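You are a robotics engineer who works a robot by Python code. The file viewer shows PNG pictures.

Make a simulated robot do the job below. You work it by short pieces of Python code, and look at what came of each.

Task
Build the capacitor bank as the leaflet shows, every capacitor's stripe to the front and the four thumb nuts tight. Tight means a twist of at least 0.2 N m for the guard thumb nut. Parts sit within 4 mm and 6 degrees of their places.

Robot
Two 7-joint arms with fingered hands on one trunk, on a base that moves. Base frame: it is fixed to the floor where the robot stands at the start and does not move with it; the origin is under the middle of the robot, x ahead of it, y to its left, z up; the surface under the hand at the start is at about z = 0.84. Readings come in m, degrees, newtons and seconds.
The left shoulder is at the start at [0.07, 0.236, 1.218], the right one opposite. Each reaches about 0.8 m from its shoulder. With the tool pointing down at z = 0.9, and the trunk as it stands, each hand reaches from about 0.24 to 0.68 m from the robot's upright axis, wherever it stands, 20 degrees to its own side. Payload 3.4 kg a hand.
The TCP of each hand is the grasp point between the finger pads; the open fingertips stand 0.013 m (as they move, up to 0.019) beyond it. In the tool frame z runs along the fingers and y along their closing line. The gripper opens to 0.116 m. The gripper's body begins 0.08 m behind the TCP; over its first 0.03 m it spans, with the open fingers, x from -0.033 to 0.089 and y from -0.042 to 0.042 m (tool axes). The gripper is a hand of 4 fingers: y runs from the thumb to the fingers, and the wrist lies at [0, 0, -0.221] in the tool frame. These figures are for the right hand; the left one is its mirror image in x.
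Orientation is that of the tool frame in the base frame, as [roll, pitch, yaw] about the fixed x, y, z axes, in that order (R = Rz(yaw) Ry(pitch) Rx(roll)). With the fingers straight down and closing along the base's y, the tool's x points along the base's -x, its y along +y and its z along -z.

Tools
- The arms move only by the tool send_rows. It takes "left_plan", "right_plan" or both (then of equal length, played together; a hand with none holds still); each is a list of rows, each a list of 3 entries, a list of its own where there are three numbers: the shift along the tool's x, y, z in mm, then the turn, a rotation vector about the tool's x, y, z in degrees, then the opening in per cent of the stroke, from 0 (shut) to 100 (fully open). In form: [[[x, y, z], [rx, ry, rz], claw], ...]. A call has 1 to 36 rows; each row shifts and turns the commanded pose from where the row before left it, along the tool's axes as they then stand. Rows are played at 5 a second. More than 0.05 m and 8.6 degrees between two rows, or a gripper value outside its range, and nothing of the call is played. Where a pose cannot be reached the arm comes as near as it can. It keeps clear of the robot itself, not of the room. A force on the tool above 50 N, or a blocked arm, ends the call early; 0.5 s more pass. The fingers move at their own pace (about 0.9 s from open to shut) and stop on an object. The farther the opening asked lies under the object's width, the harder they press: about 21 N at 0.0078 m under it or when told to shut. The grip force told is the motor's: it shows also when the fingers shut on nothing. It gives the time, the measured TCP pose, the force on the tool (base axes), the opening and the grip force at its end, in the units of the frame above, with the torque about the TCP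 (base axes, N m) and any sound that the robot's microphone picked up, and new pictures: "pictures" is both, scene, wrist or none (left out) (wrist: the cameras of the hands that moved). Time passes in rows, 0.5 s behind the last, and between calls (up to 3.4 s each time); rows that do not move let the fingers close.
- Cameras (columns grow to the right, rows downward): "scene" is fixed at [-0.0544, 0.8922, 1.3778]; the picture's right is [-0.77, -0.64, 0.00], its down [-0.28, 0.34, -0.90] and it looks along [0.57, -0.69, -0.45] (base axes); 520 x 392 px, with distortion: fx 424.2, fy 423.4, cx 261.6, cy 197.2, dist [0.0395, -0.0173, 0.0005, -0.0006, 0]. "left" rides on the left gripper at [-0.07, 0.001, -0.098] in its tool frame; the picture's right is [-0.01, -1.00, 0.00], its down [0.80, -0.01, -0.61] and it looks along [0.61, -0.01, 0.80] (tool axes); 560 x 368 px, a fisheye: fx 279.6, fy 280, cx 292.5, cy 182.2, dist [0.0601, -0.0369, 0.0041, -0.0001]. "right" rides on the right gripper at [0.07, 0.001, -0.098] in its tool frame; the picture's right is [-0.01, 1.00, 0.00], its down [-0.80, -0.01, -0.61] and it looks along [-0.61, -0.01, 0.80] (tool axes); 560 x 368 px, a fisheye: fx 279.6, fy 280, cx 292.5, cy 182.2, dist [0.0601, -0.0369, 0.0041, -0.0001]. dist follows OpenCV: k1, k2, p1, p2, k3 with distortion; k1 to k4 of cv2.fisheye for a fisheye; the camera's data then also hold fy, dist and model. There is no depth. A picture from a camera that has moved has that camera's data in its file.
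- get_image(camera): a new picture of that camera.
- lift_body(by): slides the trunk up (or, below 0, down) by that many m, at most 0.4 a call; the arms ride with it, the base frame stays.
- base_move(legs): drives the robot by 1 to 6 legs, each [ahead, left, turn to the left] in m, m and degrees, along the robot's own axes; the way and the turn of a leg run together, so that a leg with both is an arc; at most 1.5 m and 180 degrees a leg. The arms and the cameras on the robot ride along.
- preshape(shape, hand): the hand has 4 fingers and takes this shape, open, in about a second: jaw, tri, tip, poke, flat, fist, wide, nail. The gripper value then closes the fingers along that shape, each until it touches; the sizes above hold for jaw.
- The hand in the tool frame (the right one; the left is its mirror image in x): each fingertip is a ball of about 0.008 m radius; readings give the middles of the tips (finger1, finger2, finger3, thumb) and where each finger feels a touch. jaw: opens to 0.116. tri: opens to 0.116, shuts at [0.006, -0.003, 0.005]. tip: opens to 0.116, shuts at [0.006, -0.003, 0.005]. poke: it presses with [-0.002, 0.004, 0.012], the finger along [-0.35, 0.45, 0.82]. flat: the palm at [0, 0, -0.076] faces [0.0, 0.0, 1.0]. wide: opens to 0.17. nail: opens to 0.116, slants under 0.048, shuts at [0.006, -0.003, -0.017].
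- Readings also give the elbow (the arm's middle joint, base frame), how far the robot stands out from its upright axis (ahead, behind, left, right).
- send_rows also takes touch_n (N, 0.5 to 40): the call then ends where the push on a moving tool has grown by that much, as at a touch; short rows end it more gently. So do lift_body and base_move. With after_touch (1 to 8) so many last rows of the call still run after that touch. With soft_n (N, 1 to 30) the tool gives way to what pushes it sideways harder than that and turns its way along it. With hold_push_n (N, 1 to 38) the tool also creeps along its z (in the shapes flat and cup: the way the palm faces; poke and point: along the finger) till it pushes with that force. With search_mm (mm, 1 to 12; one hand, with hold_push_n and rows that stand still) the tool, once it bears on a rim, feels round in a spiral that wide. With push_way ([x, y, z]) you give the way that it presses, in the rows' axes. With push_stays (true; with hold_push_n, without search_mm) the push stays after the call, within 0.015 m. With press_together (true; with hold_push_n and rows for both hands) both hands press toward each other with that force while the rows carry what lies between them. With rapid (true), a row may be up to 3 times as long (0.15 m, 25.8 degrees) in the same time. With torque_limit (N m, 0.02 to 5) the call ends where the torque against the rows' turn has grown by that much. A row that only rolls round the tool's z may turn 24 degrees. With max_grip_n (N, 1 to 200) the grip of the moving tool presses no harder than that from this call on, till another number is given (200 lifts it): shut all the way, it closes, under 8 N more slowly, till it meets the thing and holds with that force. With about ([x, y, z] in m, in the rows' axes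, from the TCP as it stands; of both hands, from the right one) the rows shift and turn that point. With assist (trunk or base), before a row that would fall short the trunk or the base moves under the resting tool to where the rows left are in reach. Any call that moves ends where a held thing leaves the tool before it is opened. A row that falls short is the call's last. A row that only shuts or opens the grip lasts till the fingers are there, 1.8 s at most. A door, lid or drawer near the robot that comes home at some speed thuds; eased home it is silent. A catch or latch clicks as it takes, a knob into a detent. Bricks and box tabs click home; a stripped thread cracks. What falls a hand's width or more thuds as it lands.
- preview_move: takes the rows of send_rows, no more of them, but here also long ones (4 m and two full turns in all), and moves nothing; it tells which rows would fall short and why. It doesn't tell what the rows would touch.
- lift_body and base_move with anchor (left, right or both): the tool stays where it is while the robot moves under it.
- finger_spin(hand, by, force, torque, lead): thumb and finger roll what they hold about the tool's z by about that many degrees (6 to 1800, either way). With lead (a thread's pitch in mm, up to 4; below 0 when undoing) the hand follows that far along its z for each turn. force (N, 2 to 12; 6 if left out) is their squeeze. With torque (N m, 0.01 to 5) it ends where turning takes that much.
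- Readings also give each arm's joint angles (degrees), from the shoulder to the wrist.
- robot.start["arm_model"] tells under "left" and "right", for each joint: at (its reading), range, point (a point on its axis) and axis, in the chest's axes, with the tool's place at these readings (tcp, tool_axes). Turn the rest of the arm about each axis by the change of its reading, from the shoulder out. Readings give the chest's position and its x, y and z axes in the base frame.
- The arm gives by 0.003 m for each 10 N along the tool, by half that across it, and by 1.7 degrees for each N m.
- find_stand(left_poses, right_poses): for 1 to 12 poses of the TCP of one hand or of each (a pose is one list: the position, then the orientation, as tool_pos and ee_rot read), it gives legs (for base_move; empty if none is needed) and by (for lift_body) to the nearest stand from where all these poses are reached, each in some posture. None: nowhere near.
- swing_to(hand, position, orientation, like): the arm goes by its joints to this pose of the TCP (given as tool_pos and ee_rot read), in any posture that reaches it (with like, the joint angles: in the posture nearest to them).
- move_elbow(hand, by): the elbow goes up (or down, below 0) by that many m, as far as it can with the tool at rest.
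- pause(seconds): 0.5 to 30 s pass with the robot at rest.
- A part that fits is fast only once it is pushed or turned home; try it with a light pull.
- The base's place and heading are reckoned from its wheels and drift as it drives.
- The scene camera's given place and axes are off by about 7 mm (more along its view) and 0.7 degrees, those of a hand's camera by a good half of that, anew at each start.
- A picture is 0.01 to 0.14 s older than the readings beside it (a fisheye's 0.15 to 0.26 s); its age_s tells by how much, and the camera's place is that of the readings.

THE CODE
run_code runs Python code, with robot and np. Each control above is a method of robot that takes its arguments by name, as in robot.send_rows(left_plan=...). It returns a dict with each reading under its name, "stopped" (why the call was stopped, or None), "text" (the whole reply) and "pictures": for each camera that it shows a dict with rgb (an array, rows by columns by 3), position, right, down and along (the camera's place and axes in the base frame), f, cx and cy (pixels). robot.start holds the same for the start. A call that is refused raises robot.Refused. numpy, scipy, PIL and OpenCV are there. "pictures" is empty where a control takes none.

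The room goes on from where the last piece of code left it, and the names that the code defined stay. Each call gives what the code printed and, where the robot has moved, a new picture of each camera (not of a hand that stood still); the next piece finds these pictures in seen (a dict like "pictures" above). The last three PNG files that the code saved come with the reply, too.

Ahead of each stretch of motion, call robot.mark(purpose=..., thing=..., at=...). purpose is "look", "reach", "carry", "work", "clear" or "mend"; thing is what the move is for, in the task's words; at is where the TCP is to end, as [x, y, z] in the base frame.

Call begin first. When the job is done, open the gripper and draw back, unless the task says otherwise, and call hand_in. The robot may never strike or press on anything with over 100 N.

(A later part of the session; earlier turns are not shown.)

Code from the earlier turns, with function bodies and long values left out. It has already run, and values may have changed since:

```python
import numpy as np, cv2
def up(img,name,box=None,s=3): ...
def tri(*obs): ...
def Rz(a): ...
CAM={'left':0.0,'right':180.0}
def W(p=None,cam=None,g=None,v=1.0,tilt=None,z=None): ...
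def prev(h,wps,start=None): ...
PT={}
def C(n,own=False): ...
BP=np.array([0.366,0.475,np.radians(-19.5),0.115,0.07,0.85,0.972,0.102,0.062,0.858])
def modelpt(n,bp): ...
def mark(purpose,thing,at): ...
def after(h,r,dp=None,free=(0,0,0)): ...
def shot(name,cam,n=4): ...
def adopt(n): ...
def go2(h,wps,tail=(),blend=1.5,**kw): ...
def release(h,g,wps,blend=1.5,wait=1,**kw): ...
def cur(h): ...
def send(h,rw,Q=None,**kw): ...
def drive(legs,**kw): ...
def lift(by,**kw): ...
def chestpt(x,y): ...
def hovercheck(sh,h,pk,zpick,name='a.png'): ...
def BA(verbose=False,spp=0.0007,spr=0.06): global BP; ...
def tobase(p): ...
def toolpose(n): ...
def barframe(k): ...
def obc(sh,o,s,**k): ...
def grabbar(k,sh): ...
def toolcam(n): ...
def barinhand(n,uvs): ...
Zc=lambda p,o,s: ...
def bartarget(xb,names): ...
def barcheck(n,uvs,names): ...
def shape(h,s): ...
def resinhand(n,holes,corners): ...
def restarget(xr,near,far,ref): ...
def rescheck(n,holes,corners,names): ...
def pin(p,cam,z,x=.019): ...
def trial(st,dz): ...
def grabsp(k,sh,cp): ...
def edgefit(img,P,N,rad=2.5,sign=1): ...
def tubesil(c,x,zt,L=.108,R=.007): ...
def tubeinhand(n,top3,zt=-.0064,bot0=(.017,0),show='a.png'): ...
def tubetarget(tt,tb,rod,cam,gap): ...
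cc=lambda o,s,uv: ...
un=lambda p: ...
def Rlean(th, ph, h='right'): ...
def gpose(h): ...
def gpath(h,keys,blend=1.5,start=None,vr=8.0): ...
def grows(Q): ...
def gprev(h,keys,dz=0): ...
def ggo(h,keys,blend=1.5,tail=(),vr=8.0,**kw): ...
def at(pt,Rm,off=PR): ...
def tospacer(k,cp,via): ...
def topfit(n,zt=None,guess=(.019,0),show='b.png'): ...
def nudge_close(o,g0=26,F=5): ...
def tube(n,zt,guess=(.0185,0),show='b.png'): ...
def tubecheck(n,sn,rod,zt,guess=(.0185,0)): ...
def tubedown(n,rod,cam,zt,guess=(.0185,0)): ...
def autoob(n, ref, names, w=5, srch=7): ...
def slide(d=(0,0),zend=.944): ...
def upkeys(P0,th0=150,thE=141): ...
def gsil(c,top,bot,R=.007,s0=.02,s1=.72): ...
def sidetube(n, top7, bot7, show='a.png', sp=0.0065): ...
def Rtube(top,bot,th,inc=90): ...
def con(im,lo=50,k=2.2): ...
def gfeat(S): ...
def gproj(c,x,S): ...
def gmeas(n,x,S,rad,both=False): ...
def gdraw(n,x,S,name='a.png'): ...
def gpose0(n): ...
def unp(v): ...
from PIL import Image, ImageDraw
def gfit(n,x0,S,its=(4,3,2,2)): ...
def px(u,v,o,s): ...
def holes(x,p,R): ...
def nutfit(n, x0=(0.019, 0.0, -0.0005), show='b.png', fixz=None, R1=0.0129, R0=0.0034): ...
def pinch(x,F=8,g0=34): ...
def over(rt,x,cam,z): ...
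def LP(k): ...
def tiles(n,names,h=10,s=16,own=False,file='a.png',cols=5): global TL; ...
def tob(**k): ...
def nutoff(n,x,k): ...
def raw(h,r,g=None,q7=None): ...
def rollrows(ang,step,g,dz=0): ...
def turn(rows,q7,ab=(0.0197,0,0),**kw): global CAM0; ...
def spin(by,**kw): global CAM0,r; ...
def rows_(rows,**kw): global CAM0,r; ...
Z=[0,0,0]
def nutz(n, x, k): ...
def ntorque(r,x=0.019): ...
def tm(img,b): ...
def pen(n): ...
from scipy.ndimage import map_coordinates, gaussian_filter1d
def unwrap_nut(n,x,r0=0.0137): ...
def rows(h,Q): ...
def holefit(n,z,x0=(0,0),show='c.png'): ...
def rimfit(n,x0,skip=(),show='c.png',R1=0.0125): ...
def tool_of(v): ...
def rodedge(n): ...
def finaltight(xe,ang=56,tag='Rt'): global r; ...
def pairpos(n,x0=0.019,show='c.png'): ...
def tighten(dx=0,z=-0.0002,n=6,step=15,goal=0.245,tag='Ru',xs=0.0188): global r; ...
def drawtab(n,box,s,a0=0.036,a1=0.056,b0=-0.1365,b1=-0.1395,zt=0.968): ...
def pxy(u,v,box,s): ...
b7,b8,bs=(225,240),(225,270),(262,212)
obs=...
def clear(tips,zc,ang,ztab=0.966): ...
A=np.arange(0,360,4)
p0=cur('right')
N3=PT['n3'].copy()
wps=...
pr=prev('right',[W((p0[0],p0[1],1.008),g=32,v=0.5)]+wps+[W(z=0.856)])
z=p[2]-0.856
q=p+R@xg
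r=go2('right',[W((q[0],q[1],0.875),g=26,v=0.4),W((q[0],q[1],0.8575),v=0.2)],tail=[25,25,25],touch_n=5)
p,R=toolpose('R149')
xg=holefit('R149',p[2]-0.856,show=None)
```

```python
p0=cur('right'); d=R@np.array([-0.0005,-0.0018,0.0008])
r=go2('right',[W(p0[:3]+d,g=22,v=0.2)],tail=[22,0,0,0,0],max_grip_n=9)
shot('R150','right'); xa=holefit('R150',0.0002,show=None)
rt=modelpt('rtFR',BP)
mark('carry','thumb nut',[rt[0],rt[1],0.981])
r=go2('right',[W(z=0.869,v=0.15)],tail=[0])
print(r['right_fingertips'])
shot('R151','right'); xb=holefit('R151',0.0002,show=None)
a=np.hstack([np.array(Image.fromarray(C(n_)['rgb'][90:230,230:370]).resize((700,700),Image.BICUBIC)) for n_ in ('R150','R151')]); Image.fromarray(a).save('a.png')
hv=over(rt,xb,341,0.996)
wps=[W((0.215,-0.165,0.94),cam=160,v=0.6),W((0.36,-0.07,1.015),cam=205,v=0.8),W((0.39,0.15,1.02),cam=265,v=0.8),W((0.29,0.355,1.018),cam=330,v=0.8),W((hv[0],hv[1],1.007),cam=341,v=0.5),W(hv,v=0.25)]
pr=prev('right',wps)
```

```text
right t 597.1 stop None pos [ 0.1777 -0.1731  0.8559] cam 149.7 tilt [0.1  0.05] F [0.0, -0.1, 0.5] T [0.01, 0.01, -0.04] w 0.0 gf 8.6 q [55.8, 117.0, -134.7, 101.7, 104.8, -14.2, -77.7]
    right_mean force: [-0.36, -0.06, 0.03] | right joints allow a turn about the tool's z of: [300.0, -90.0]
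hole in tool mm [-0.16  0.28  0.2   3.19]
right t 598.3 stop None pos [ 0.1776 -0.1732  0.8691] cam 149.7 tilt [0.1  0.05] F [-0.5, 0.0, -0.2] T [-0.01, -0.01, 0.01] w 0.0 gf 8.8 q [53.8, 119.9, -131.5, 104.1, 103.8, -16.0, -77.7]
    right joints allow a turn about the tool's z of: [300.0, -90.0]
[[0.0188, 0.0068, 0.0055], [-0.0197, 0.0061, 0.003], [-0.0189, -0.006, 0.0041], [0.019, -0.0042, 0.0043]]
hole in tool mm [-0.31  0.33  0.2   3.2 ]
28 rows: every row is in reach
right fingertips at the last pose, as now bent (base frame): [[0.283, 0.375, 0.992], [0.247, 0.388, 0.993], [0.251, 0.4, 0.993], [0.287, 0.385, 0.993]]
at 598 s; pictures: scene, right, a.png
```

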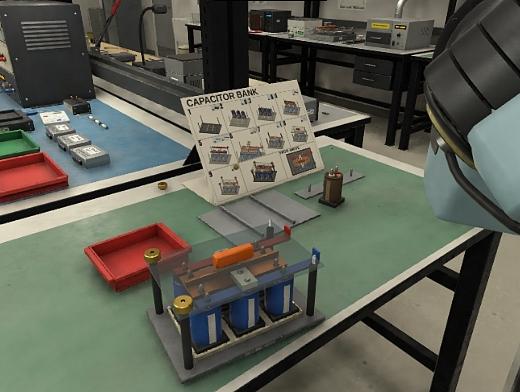

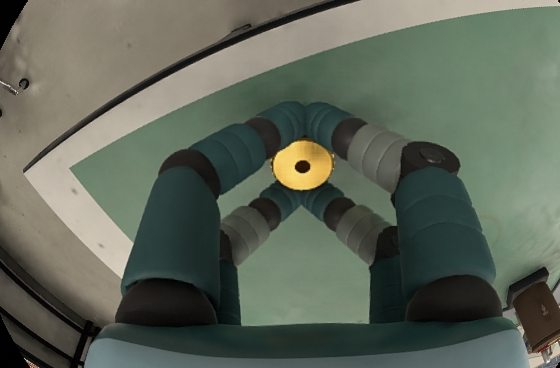

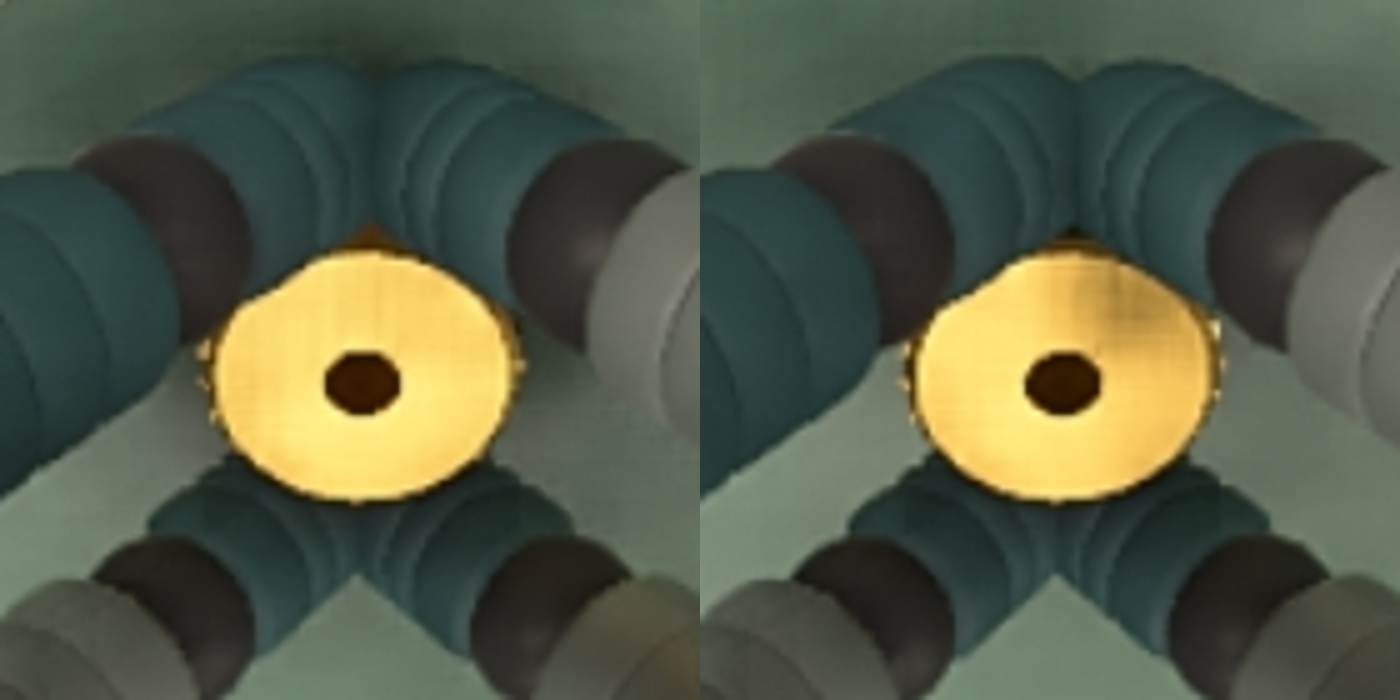

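```python
wps[-1]=W((hv[0]-0.002,hv[1]+0.001,0.995),v=0.25); wps[-2]=W((hv[0]-0.002,hv[1]+0.001,1.006),cam=341,v=0.5)
r=go2('right',wps,tail=[0,0,0])
shot('R152','right'); shot('S112','scene')
xc=holefit('R152',0.0002)
tiles('R152',['P4r','P4w','P5w','P5r','P6w','P6r','P3w','P2w','rtFL'])
up(C('R152')['rgb'],'b.png',None,3)
print(robot.preview_move(right_plan=[[[0,0,15],Z,0]]+rollrows(324,24,0))['text'])
```

```text
right t 606.0 stop None pos [0.2662 0.3906 0.9952] cam 340.9 tilt [-0.08 -0.04] F [0.1, -0.5, -1.3] T [-0.02, -0.01, -0.05] w 0.0 gf 7.3 q [52.8, 28.7, -84.0, 130.1, 56.7, -100.8, -138.1]
    right_mean force: [-0.02, 0.06, -0.67] | right_touch: [-, [-0.0123, 0.0019, 0.0038], [-0.0129, -0.0014, 0.0038], -] | right joints allow a turn about the tool's z of: [320.0, -40.0]
hole in tool mm [ 0.63 -0.07  0.2   3.3 ]
every row is in reach
right fingertips at the last pose, as now bent (base frame): [[0.286, 0.388, 0.977], [0.248, 0.381, 0.978], [0.247, 0.386, 0.977], [0.282, 0.399, 0.977]]
at 606 s; pictures: scene, right, c.png, a.png, b.png
```

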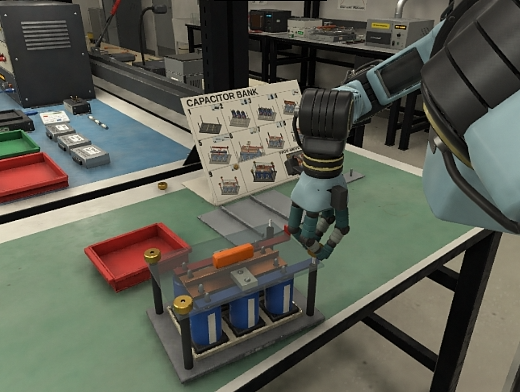

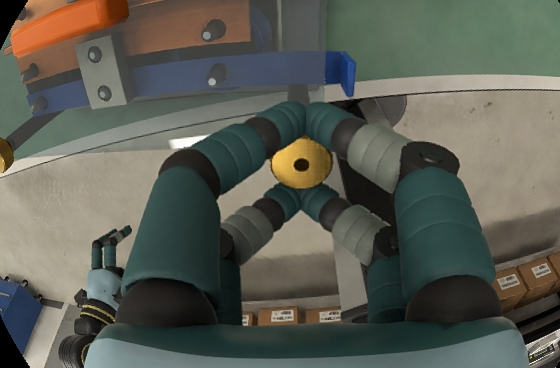

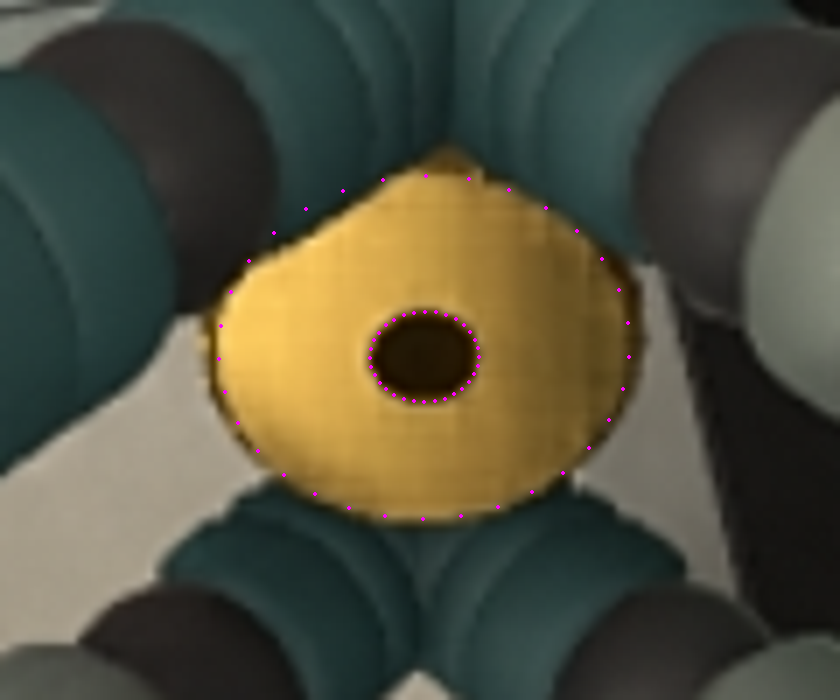

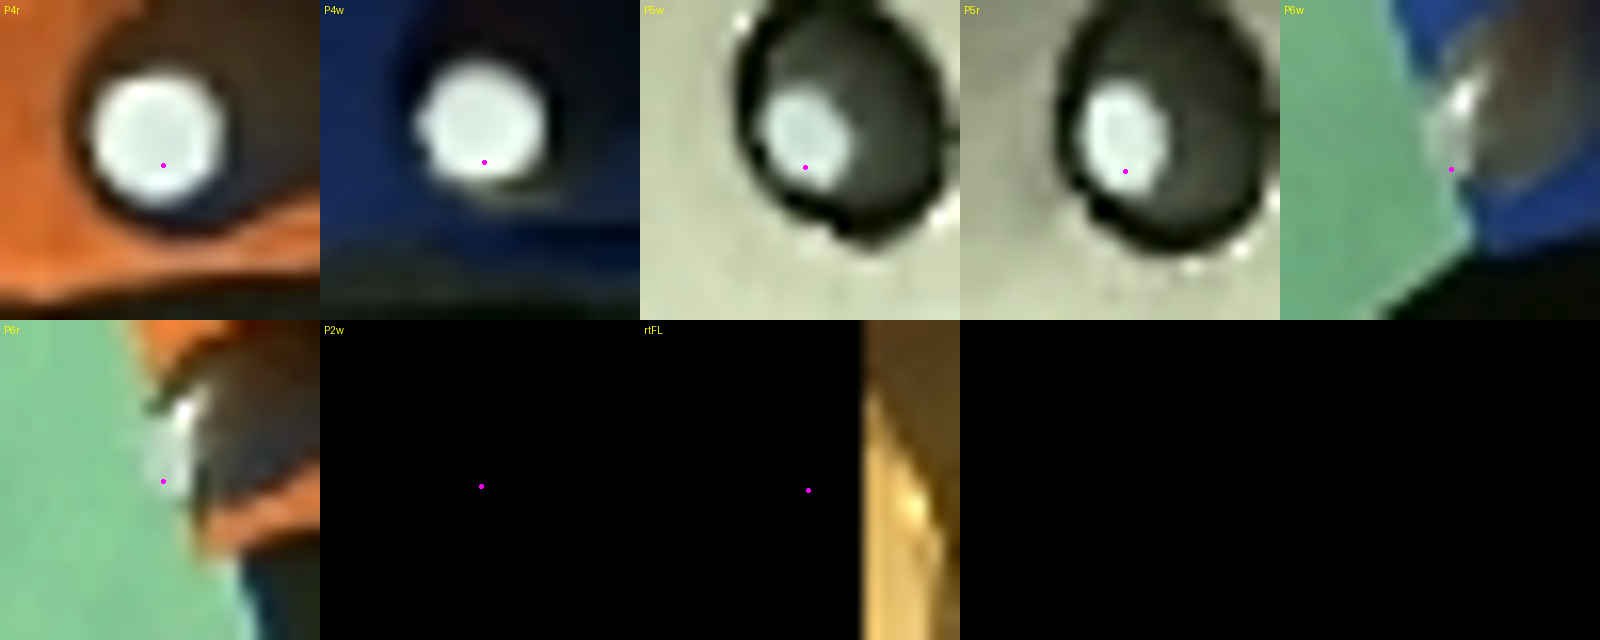

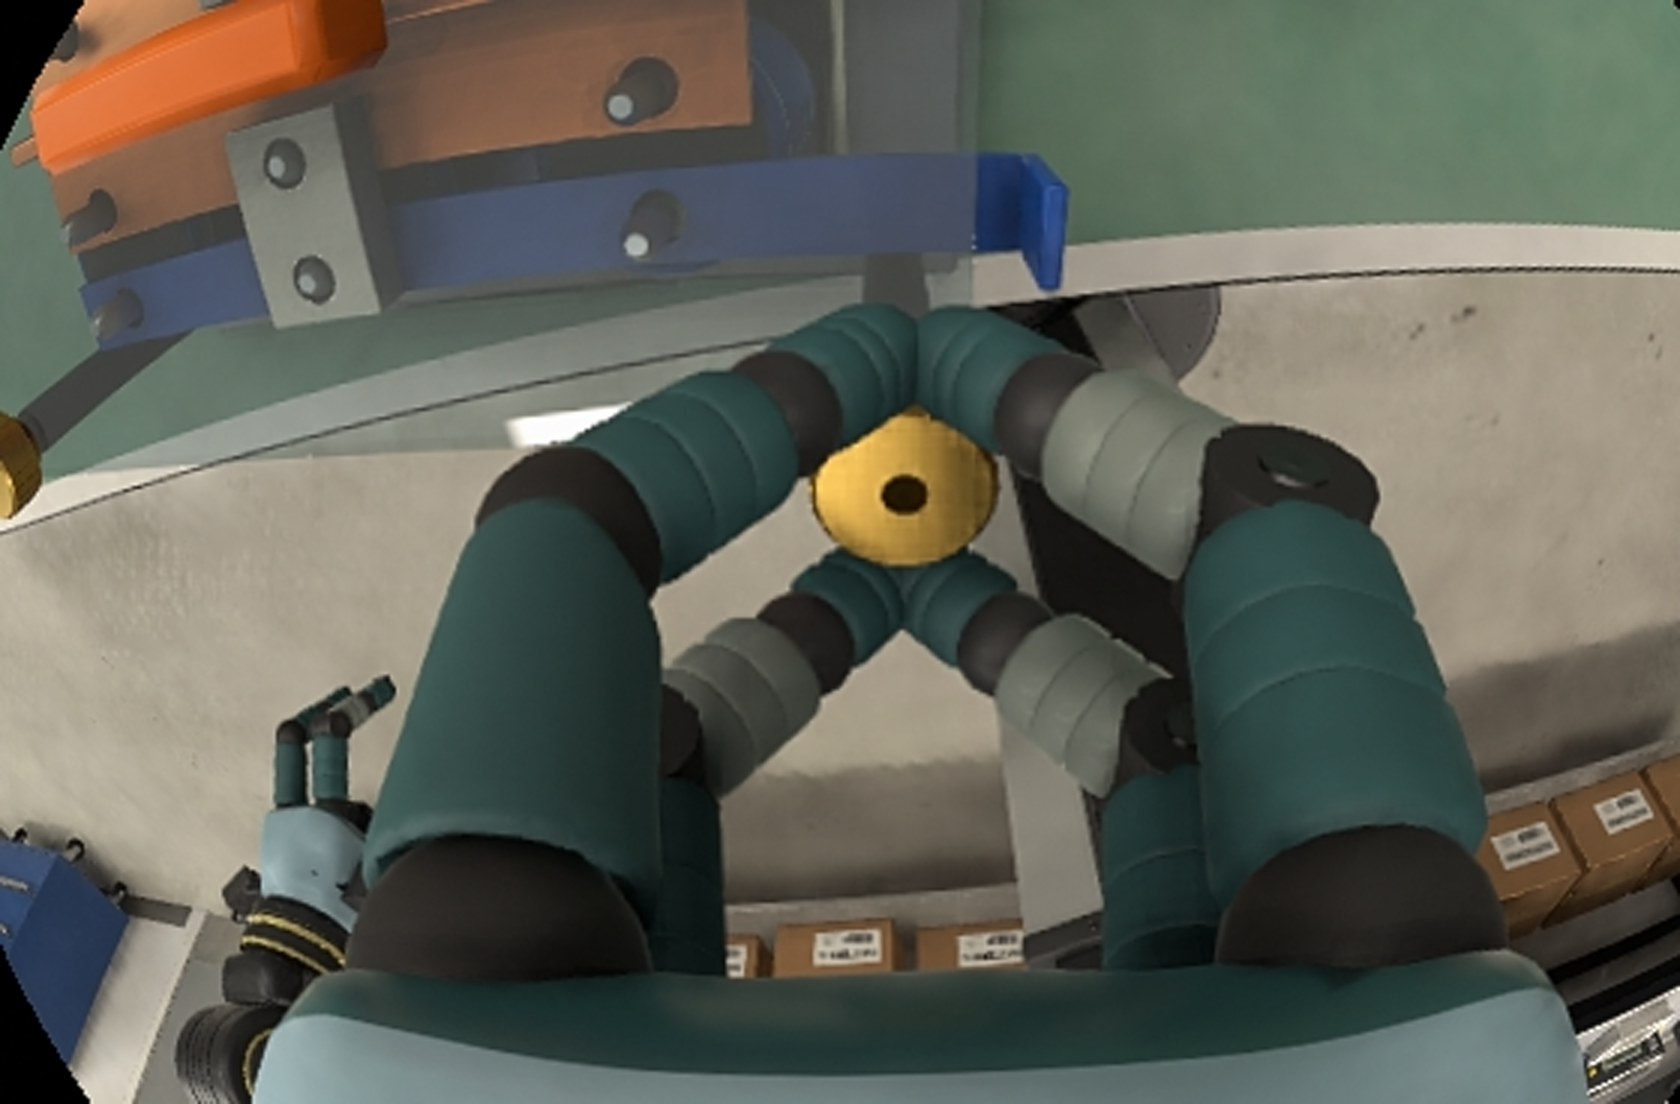

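```python
tob(P4r=(157,137),P4w=(481,123),P5w=(807,138),P5r=(1123,138),P6w=(1450,138),P6r=(168,456))
BA(); adopt('R152')
yy=rimfit('R152',xc,skip=[(295,350),(15,45)],show=None)
xc=holefit('R152',0.0005,show=None)
d=nutoff('R152',xc,'FR')
if np.linalg.norm(d[:2])<0.004 and d[2]<-0.003:
    p0=cur('right'); tx,ty=p0[0]+d[0],p0[1]+d[1]
    r=go2('right',[W((tx,ty,p0[2]-0.001),v=0.06)],tail=[0,0])
    shot('R153','right'); autoob('R153','R152',['P4r','P4w','P5w','P5r','P6w','P6r'],5); BA(); adopt('R153')
    xc=holefit('R153',0.0005,show=None); d=nutoff('R153',xc,'FR')
    if np.linalg.norm(d[:2])<0.0015:
        p0=cur('right'); tx,ty=p0[0]+d[0]*0.7,p0[1]+d[1]*0.7
        r=go2('right',[W((tx,ty,p0[2]-0.002),v=0.06),W((tx,ty,0.979),v=0.05)],tail=[0],touch_n=2.5)
        shot('R154','right'); xd=holefit('R154',0.0003); nutoff('R154',xd,'FR')
```

```text
rms px 0.34 big []
right [-3.5  2.9  1.6] [-0.14 -0.12  0.  ] BP [0.3719 0.4753] -18.96 [0.1149 0.0699 0.8515 0.976  0.103  0.0668 0.8584] stand [-0.78  1.51  0.1 ]
{'R127': [-0.46, 0.28, -0.61, -0.02, 0.0, -0.09], 'R140': [-0.24, 0.08, 0.09, -0.0, 0.01, -0.02], 'R152': [-0.74, 0.14, 0.63, 0.02, 0.01, 0.01]}
R152 top [ 0.13 -0.07  0.9 ] tilt [ 0.3 -1.5] R0 3.32
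hole in tool mm [ 0.4  -0.05  0.5   3.31]
nut bottom [0.2659 0.3907 0.9803] rod-nut world mm [ 2.57 -1.34 -4.25] tool [2.86 0.41 4.27]
right t 607.1 stop None pos [0.2678 0.3897 0.9948] cam 340.9 tilt [-0.08 -0.04] F [-0.5, 1.2, -0.7] T [0.0, 0.01, -0.02] w 0.0 gf 6.4 q [52.8, 29.0, -84.0, 129.8, 56.7, -100.5, -138.6]
    right_mean force: [0.07, 0.3, -0.56] | right joints allow a turn about the tool's z of: [320.0, -40.0]
{'P4r': 0.98, 'P4w': 0.98, 'P5w': 0.98, 'P5r': 0.98, 'P6w': 0.93, 'P6r': 0.96}
rms px 0.34 big []
right [-3.5  2.9  1.6] [-0.14 -0.12 -0.  ] BP [0.3719 0.4753] -18.96 [0.1149 0.0699 0.8515 0.976  0.103  0.0668 0.8584] stand [-0.78  1.53  0.1 ]
{'R140': [-0.23, 0.05, 0.09, -0.0, 0.01, -0.02], 'R152': [-0.73, 0.09, 0.61, 0.01, 0.01, 0.01], 'R153': [-0.2, 0.55, 0.45, 0.02, 0.01, 0.01]}
hole in tool mm [ 0.52 -0.07  0.5   3.25]
nut bottom [0.2681 0.39   0.9797] rod-nut world mm [ 0.39 -0.68 -3.7 ] tool [0.58 0.5  3.71]
right t 609.5 stop stopped in row 10 (right hand): the force on the tool changed by as much as was asked; the commanded pose now lies on the row's line, as far along as the tool got pos [0.2677 0.3897 0.9821] cam 340.9 tilt [-0.08 -0.04] F [-1.1, 0.9, 0.3] T [-0.02, -0.07, -0.02] w 0.0 gf 6.0 q [51.9, 29.5, -85.5, 128.6, 54.7, -98.7, -139.4]
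    right_touch: [-, [-0.0132, 0.0024, 0.0025], [-0.0135, -0.0021, 0.0025], -] | right joints allow a turn about the tool's z of: [320.0, -40.0] | stopped in row 10 (right hand): the force on the tool changed by as much as was asked; the commanded pose now lies on the row's line, as far along as the tool got
hole in tool mm [ 0.19 -0.    0.3   3.28]
nut bottom [0.268  0.3894 0.9662] rod-nut world mm [ 0.48 -0.09  9.84] tool [ 0.52 -0.05 -9.84]
at 610 s; pictures: scene, right, c.png
```

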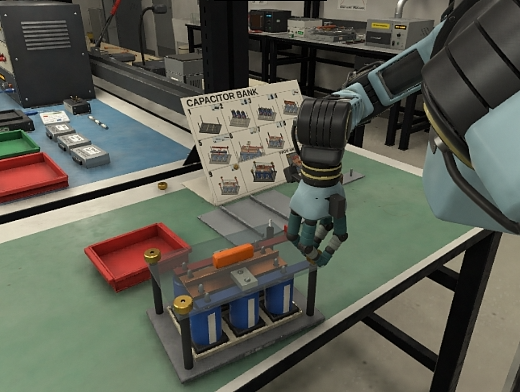

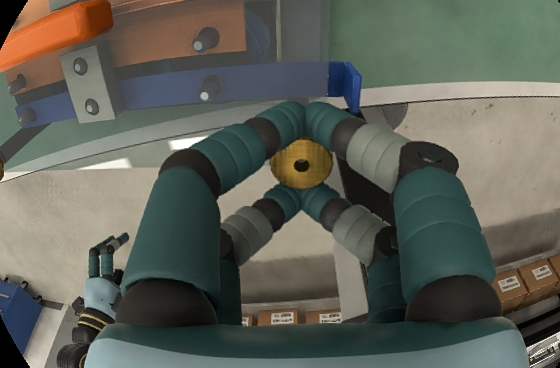

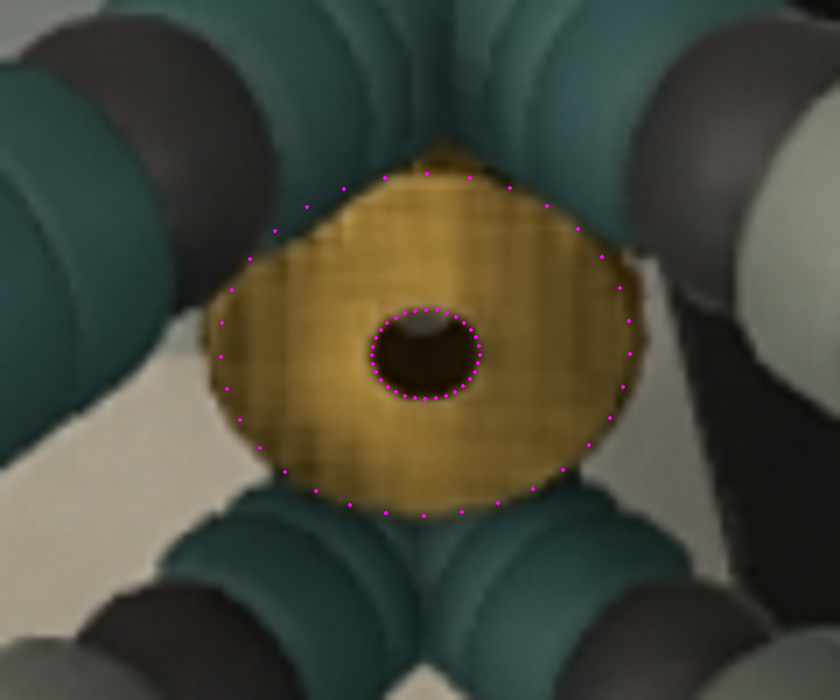

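```python
def rundown(z0,back=320,n=5,first=None,tag='Rv',zmin=0.9783):
    tot=0; z=z0
    for i in range(n):
        if i==0: pre=[[first,Z,0]]; z=z0-first[2]/1e3
        else:
            zn=max(z-0.0008,zmin); pre=[[[0,0,round((zb-zn)*1e3,2)],Z,15],[Z,Z,0],[Z,Z,0]]; z=zn
        cam_a=CAM['right']
        rows_(pre+rollrows(back,24,0),torque_limit=0.14,max_grip_n=14)
        tot+=cam_a-CAM['right']; shot(tag+str(i),'right',1)
        if r['stopped'] or abs(r['right_wrist_torque'][2])>0.1 or i==n-1: break
        zb=max(z,0.9812)
        rows_([[[0,0,round((z-zb)*1e3,2)],Z,15],[Z,Z,15]]+rollrows(-back,24,15))
    print(tot)
    a=np.hstack([np.array(Image.fromarray(C(tag+str(j))['rgb'][140:190,277:327]).resize((320,320),Image.BICUBIC)) for j in range(i+1)]); Image.fromarray(a).save('a.png')
mark('work','thumb nut',[rt[0],rt[1],0.978])
rundown(0.9818,first=[0,0,1.3])
```

```text
right t 613.2 stop None pos [0.267  0.3905 0.9806] cam 21.2 tilt [-0.13  0.06] F [0.0, 1.8, 1.8] T [0.02, -0.03, 0.0] w 0.0 gf 14.0 q [34.3, 26.4, -71.3, 128.4, 43.6, -109.2, 170.4]
    right joints allow a turn about the tool's z of: [10.0, -360.0]
right t 617.7 stop None pos [0.2668 0.3907 0.9805] cam 340.8 tilt [-0.16 -0.16] F [-0.5, 0.1, 0.3] T [0.04, 0.01, 0.0] w 0.0173 gf 0.0 q [84.6, 24.7, -112.2, 128.5, 70.3, -74.6, -126.9]
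    right joints allow a turn about the tool's z of: [330.0, -50.0]
right t 622.1 stop None pos [0.2673 0.3897 0.9794] cam 20.9 tilt [-0.12 -0.26] F [-1.8, -0.7, -0.5] T [-0.01, 0.01, 0.01] w 0.0 gf 9.5 q [34.5, 26.5, -71.8, 128.4, 43.4, -108.9, 170.8]
    right joints allow a turn about the tool's z of: [10.0, -360.0]
right t 626.0 stop None pos [0.2684 0.3903 0.9816] cam 341.0 tilt [-0.25 -0.12] F [-0.3, 0.8, 0.2] T [0.0, 0.01, -0.01] w 0.0177 gf 0.0 q [84.8, 24.9, -112.1, 128.8, 70.5, -74.5, -127.2]
    right joints allow a turn about the tool's z of: [330.0, -50.0]
right t 630.8 stop None pos [0.268  0.3898 0.9785] cam 21.0 tilt [-0.04  0.09] F [1.9, 0.8, 0.1] T [0.02, 0.03, 0.03] w 0.0 gf 14.2 q [33.8, 26.5, -71.1, 128.3, 43.2, -109.1, 170.1]
    right joints allow a turn about the tool's z of: [10.0, -360.0]
right t 634.6 stop None pos [0.2673 0.3897 0.9826] cam 341.1 tilt [-0.22 -0.03] F [-0.1, 0.0, 0.2] T [-0.01, 0.01, -0.02] w 0.0185 gf 0.1 q [85.6, 24.7, -112.3, 128.8, 71.2, -74.3, -127.1]
    right joints allow a turn about the tool's z of: [320.0, -50.0]
right t 638.9 stop stopped in row 17 (right hand): the torque grew by the amount asked; the commanded pose is now the measured one pos [0.2687 0.3885 0.9784] cam 65.9 tilt [-0.4  -0.15] F [3.0, -3.1, 2.9] T [-0.01, -0.03, -0.02] w 0.0001 gf 13.8 q [43.2, 28.5, -78.7, 128.1, 49.4, -103.8, 130.8]
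    right joints allow a turn about the tool's z of: [50.0, -320.0] | stopped in row 17 (right hand): the torque grew by the amount asked; the commanded pose is now the measured one
1234.765423518389
at 639 s; pictures: scene, right, a.png
```

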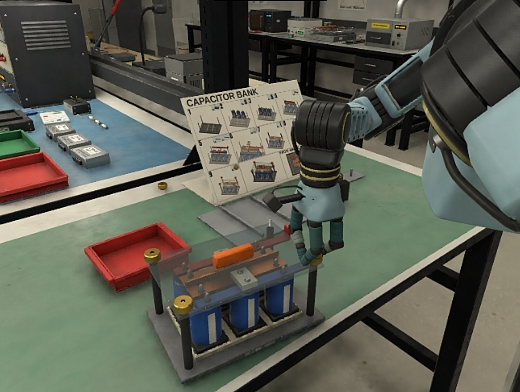

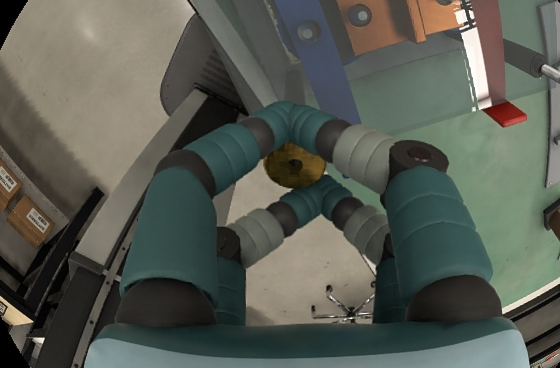

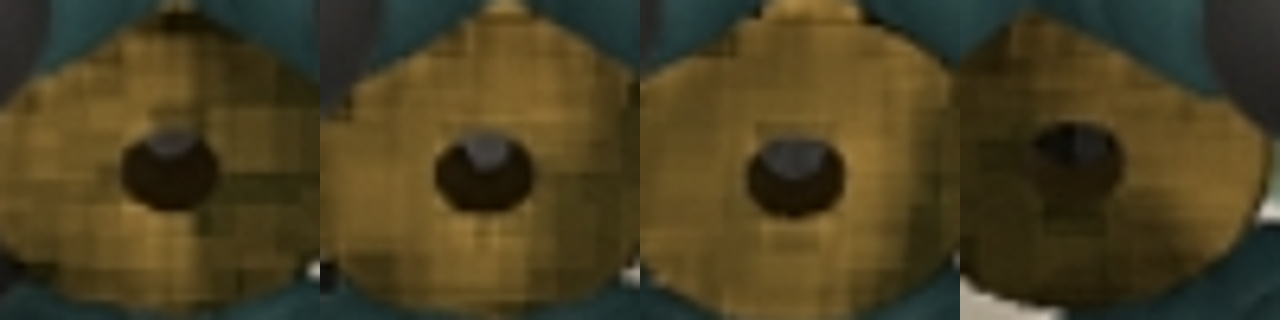

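```python
rows_([[[0,0,-1.5],Z,15],[[0,0,-1.8],Z,15]]+rollrows(-192,24,15)+[[[-6,0,0],Z,30],[[-8,0,0.5],Z,30],[[-4.5,0,2.5],Z,30]]+[[Z,Z,30]]*4)
xe=pairpos('R155')
tiles('R155',['P4r','P4w','P5w','P5r','P6w','P6r','P3w','P3r','P2w','P2r'])
```

```text
right t 642.5 stop None pos [0.2708 0.4087 0.978 ] cam 260.8 tilt [-0.2   0.03] F [-0.1, 0.1, -0.6] T [0.01, 0.02, 0.03] w 0.0351 gf 0.1 q [73.5, 24.3, -102.8, 124.2, 66.5, -83.1, -51.3]
    right_mean force: [-0.11, 0.42, -0.35] | right joints allow a turn about the tool's z of: [250.0, -120.0]
nut in tool mm [18.99  0.49  0.3  12.99  3.38] rms 0.54
at 643 s; pictures: scene, right, c.png, a.png
```

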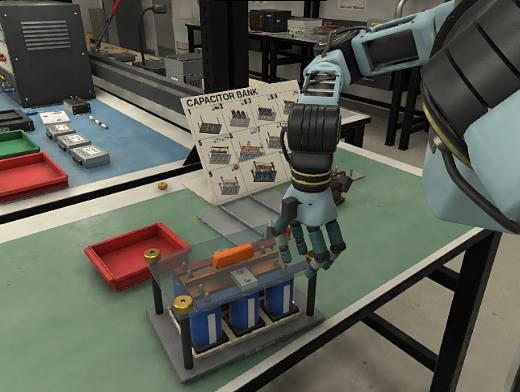

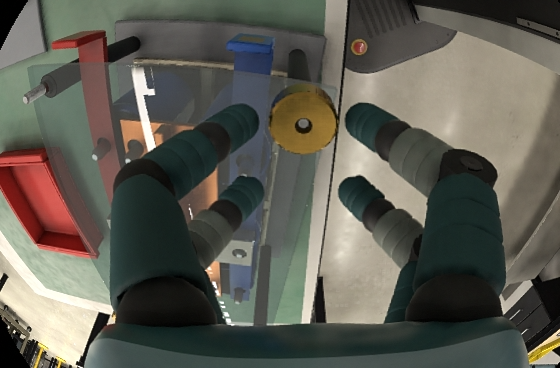

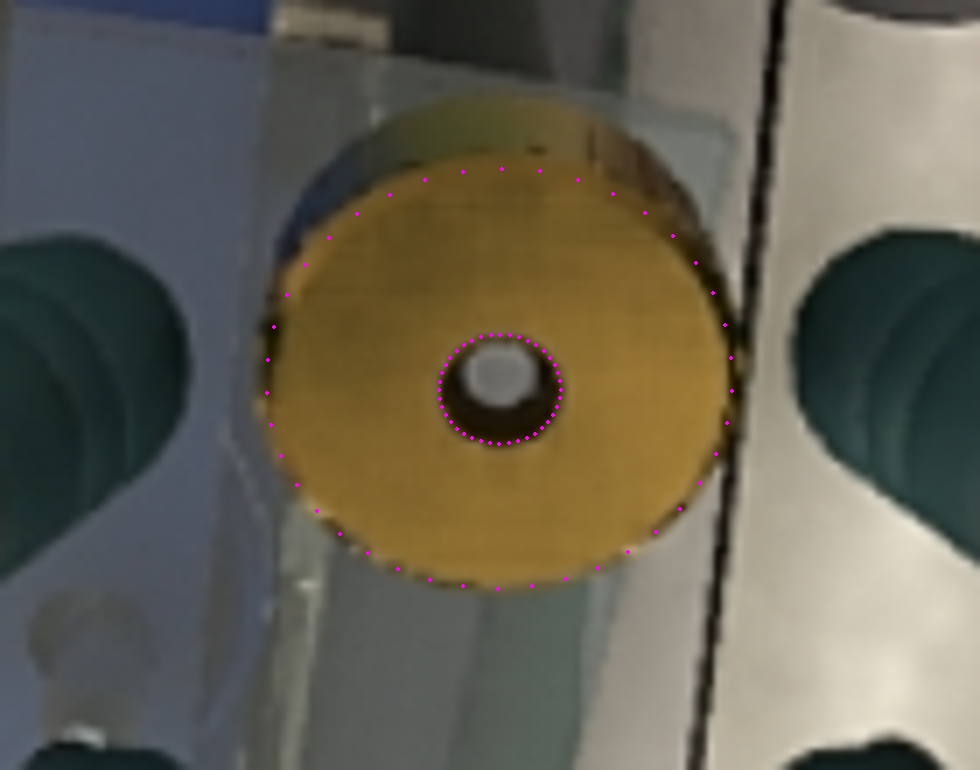

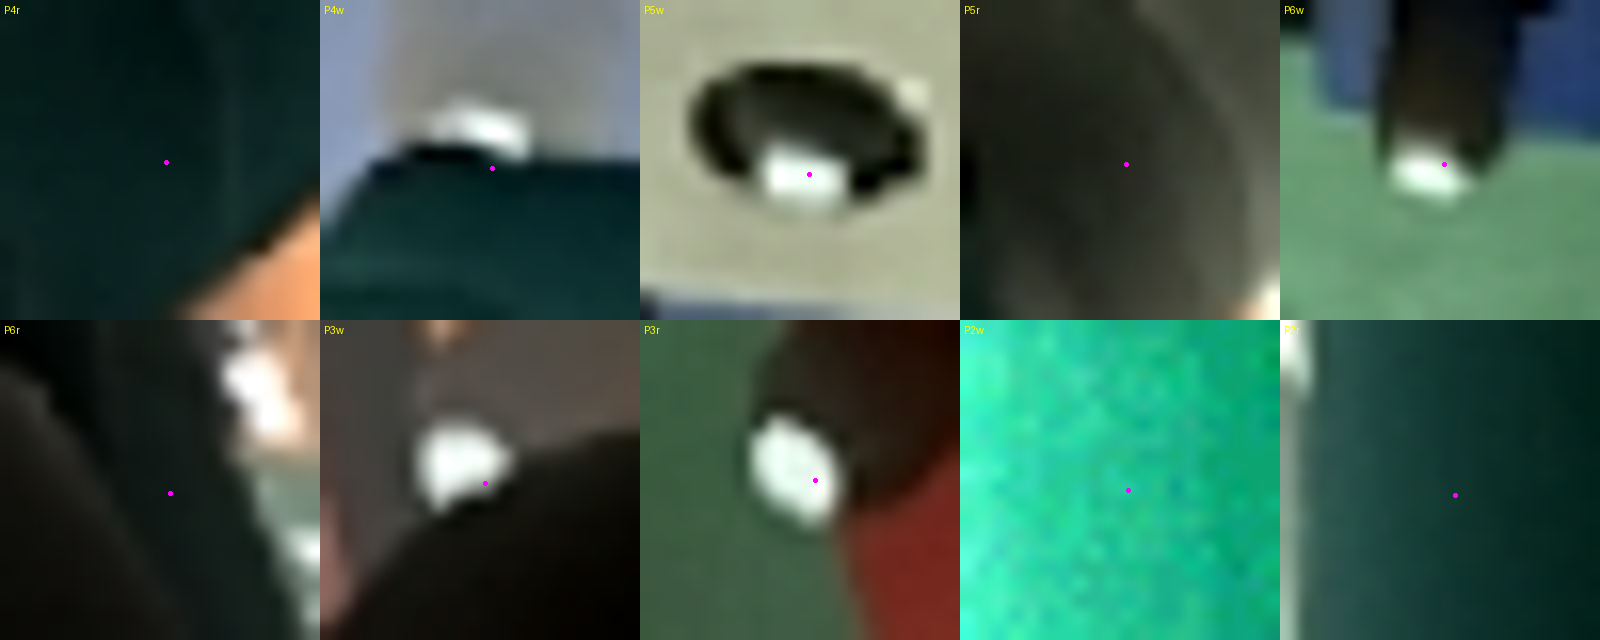

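```python
rows_([[Z,Z,0]]*6,max_grip_n=200)
shot('R156','right',1); xe=nutfit('R156',fixz=0.0,show=None)
tw=tighten(dx=float(np.clip(0.6*(xe[0]*1e3-18.7),-1,1)),z=0.0,n=6,goal=0.25,tag='Rw',xs=xe[0])
shot('R157','right'); up(C('R157')['rgb'],'a.png',(200,30,400,230),5)
```

```text
right t 644.8 stop None pos [0.2712 0.4087 0.9775] cam 260.7 tilt [-0.28  0.15] F [-0.1, -0.7, -0.2] T [0.03, -0.02, -0.07] w 0.0147 gf 21.4 q [73.5, 24.3, -102.8, 124.2, 66.5, -83.0, -51.3]
    right_mean force: [-0.06, 0.15, 0.05] | right_touch: [[0.0186, 0.0137, 0.0042], -, -, [0.0184, -0.0127, 0.0037]] | right joints allow a turn about the tool's z of: [250.0, -120.0]
nut in tool mm [19.1   0.61  0.   12.9   3.39] rms 0.57
right t 646.1 stop None pos [0.276  0.4064 0.9776] cam 246.4 tilt [-0.29  0.34] F [-0.2, -0.7, -0.2] T [0.03, 0.03, 0.23] w 0.0147 gf 21.0 q [71.6, 25.6, -100.9, 124.0, 66.0, -84.2, -38.7]
    right_touch: [[0.0177, 0.0134, 0.0041], -, -, [0.0176, -0.0126, 0.0039]] | right joints allow a turn about the tool's z of: [230.0, -140.0]
nut in tool mm [18.86  0.67  0.   12.73  3.35] rms 0.51
twist about the nut 0.228
   F tool [ 0.7 -0.1  0.2] x 18.9
right t 647.3 stop None pos [0.2822 0.4059 0.9777] cam 231.2 tilt [-0.16  0.13] F [3.7, 6.7, 0.4] T [0.06, -0.04, 0.13] w 0.0145 gf 21.0 q [69.7, 26.7, -99.1, 124.1, 64.8, -85.6, -24.9]
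    right_touch: [[0.0184, 0.0129, 0.0046], -, -, [0.019, -0.0118, 0.0035]] | right joints allow a turn about the tool's z of: [220.0, -150.0]
nut in tool mm [21.82  0.58  0.   12.51  3.35] rms 0.49
twist about the nut 0.159
   F tool [-7.5  1.3 -0.4] x 21.8
right t 648.6 stop None pos [0.2837 0.4003 0.9785] cam 216.1 tilt [-0.04  0.22] F [4.4, 5.2, 0.2] T [0.02, -0.05, 0.07] w 0.0147 gf 21.1 q [67.6, 28.3, -97.2, 124.8, 63.6, -86.9, -11.3]
    right_touch: [[0.0189, 0.0138, 0.0043], -, -, [0.0188, -0.0117, 0.0044]] | right joints allow a turn about the tool's z of: [200.0, -170.0]
nut in tool mm [20.15  0.63  0.   12.65  3.31] rms 0.57
twist about the nut 0.103
   F tool [-6.6  1.6 -0.2] x 20.1
right t 650.1 stop None pos [0.2887 0.3964 0.9785] cam 200.9 tilt [-0.09 -0.04] F [7.8, 3.3, 0.6] T [0.07, -0.07, 0.16] w 0.0146 gf 20.3 q [66.4, 29.4, -96.2, 125.2, 62.8, -87.7, 3.0]
    right_touch: [[0.0196, 0.0135, 0.0044], -, -, [0.0193, -0.0133, 0.0043]] | right joints allow a turn about the tool's z of: [190.0, -180.0]
nut in tool mm [21.8   0.6   0.   12.51  3.38] rms 0.5
twist about the nut 0.167
   F tool [-8.5  0.3 -0.6] x 21.8
right t 651.4 stop None pos [0.2869 0.3903 0.9795] cam 185.9 tilt [-0.08 -0.21] F [5.3, 1.1, 1.3] T [0.03, 0.01, 0.07] w 0.0147 gf 20.9 q [64.1, 30.7, -94.5, 126.3, 61.3, -89.3, 17.1]
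    right_touch: [[0.0186, 0.0139, 0.0041], -, -, [0.0185, -0.012, 0.0037]] | right joints allow a turn about the tool's z of: [170.0, -200.0]
nut in tool mm [19.19  0.58 -0.   12.58  3.34] rms 0.56
twist about the nut 0.081
   F tool [-5.4  0.6 -1.3] x 19.2
right t 652.7 stop None pos [0.2828 0.3861 0.9793] cam 171.1 tilt [-0.18  0.13] F [-4.0, 4.4, 0.1] T [0.03, 0.0, 0.11] w 0.0146 gf 21.0 q [61.5, 31.8, -92.6, 127.1, 60.2, -90.7, 31.0]
    right_touch: [[0.0177, 0.0139, 0.0045], -, -, [0.018, -0.0112, 0.0042]] | right joints allow a turn about the tool's z of: [160.0, -210.0]
nut in tool mm [15.6   0.71 -0.   12.4   3.32] rms 0.65
twist about the nut 0.168
   F tool [ 4.6  3.7 -0.1] x 15.6
at 653 s; pictures: scene, right, a.png
```

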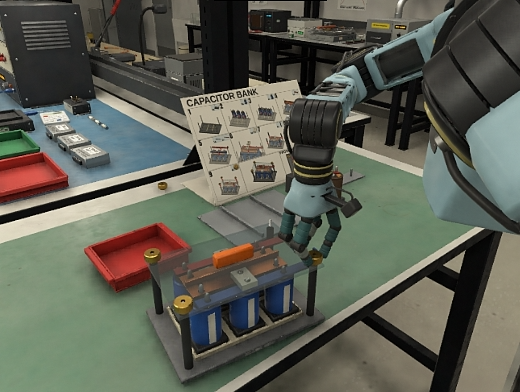

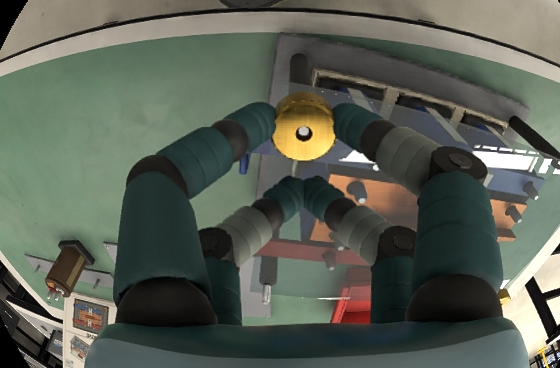

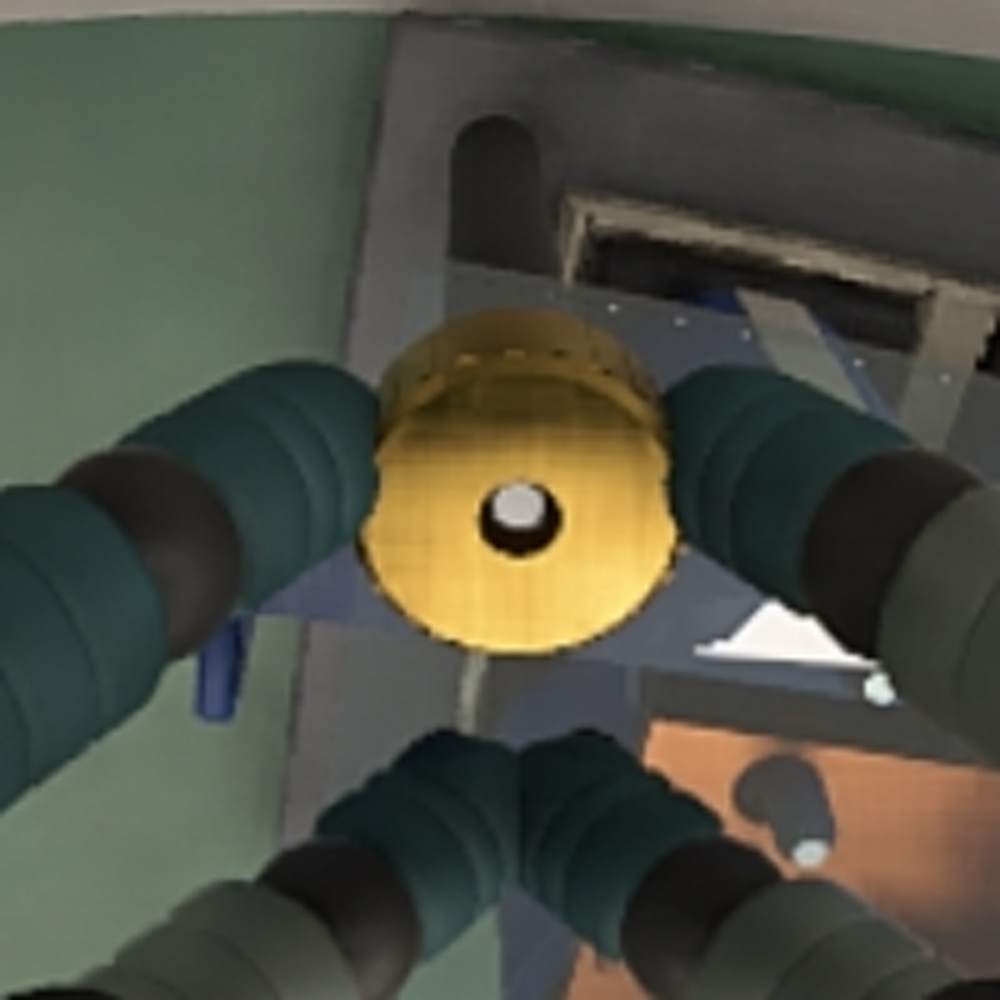

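```python
xs=0.0156
for j in range(4):
    r=turn([[[-0.3,0.15,0],[0,0,4],0]],r['right_joint angles'][6],ab=(0.018,0,0))
    shot('Rx%d'%j,'right',1); y=nutfit('Rx%d'%j,x0=(xs,0,0),fixz=0.0,show=None); xs=y[0]
    tw=ntorque(r,xs); print('   F tool',tool_of(r['right_ft_force']).round(1))
    if tw>=0.25: break
rowsI=[]
for n_ in ['R155','R156']+['Rw%d'%i for i in range(6)]+['Rx%d'%i for i in range(j+1)]:
    import io,contextlib
    with contextlib.redirect_stdout(io.StringIO()): x=nutfit(n_,fixz=0.0,show=None)
    th,Uw=unwrap_nut(n_,x); hp=Uw-gaussian_filter1d(Uw,10,axis=1)
    im=Image.fromarray(np.clip(128+hp*10,0,255).astype(np.uint8)).resize((321*4,29*3),Image.BICUBIC).convert('RGB')
    p,R=toolpose(n_); ImageDraw.Draw(im).text((3,3),'%s cam %.1f'%(n_,np.degrees(np.arctan2(R[1,0],R[0,0]))),fill='yellow')
    rowsI.append(np.array(im)); rowsI.append(np.zeros((4,321*4,3),np.uint8))
Image.fromarray(np.vstack(rowsI)).save('a.png')
```

```text
right t 653.6 stop None pos [0.2818 0.3851 0.9794] cam 167.2 tilt [-0.03  0.31] F [-5.3, 3.0, 0.9] T [-0.04, 0.01, 0.16] w 0.0146 gf 20.7 q [60.8, 32.0, -92.0, 127.2, 60.0, -91.0, 34.5]
    right_touch: [[0.0173, 0.0138, 0.0044], -, -, [0.0178, -0.012, 0.0045]] | right joints allow a turn about the tool's z of: [160.0, -220.0]
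nut in tool mm [15.19  0.67  0.   12.76  3.31] rms 0.58
twist about the nut 0.186
   F tool [ 5.8  1.7 -0.9]
right t 654.7 stop None pos [0.2812 0.3857 0.9782] cam 163.3 tilt [-0.11  0.34] F [-6.3, 5.6, -0.3] T [-0.01, 0.01, 0.16] w 0.0147 gf 20.9 q [60.1, 32.4, -91.4, 127.4, 59.7, -91.4, 38.0]
    right_touch: [[0.0158, 0.0137, 0.0041], -, -, [0.0175, -0.0125, 0.004]] | right joints allow a turn about the tool's z of: [150.0, -220.0]
nut in tool mm [15.19  0.62  0.   12.74  3.35] rms 0.58
twist about the nut 0.214
   F tool [7.6 3.5 0.3]
right t 655.6 stop None pos [0.283  0.3832 0.9789] cam 159.2 tilt [-0.08  0.35] F [-4.1, 4.2, -0.5] T [0.04, -0.02, 0.11] w 0.0147 gf 20.8 q [59.5, 32.8, -90.8, 127.6, 59.4, -91.8, 41.7]
    right_touch: [[0.0186, 0.0141, 0.0035], -, -, [0.0189, -0.0124, 0.0038]] | right joints allow a turn about the tool's z of: [150.0, -220.0]
nut in tool mm [17.19  0.78 -0.   12.05  3.32] rms 0.73
twist about the nut 0.152
   F tool [5.3 2.5 0.5]
right t 656.3 stop None pos [0.2815 0.3819 0.9782] cam 155.3 tilt [-0.19  0.31] F [-3.7, 4.1, 0.3] T [-0.01, 0.0, 0.11] w 0.0147 gf 21.3 q [58.7, 33.1, -90.2, 127.9, 59.1, -92.2, 45.3]
    right_touch: [[0.0175, 0.0145, 0.0041], -, -, [0.0192, -0.0119, 0.0041]] | right joints allow a turn about the tool's z of: [140.0, -230.0]
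nut in tool mm [17.48  0.79  0.   12.5   3.27] rms 0.59
twist about the nut 0.148
   F tool [ 5.1  2.2 -0.3]
at 656 s; pictures: scene, right, a.png
```

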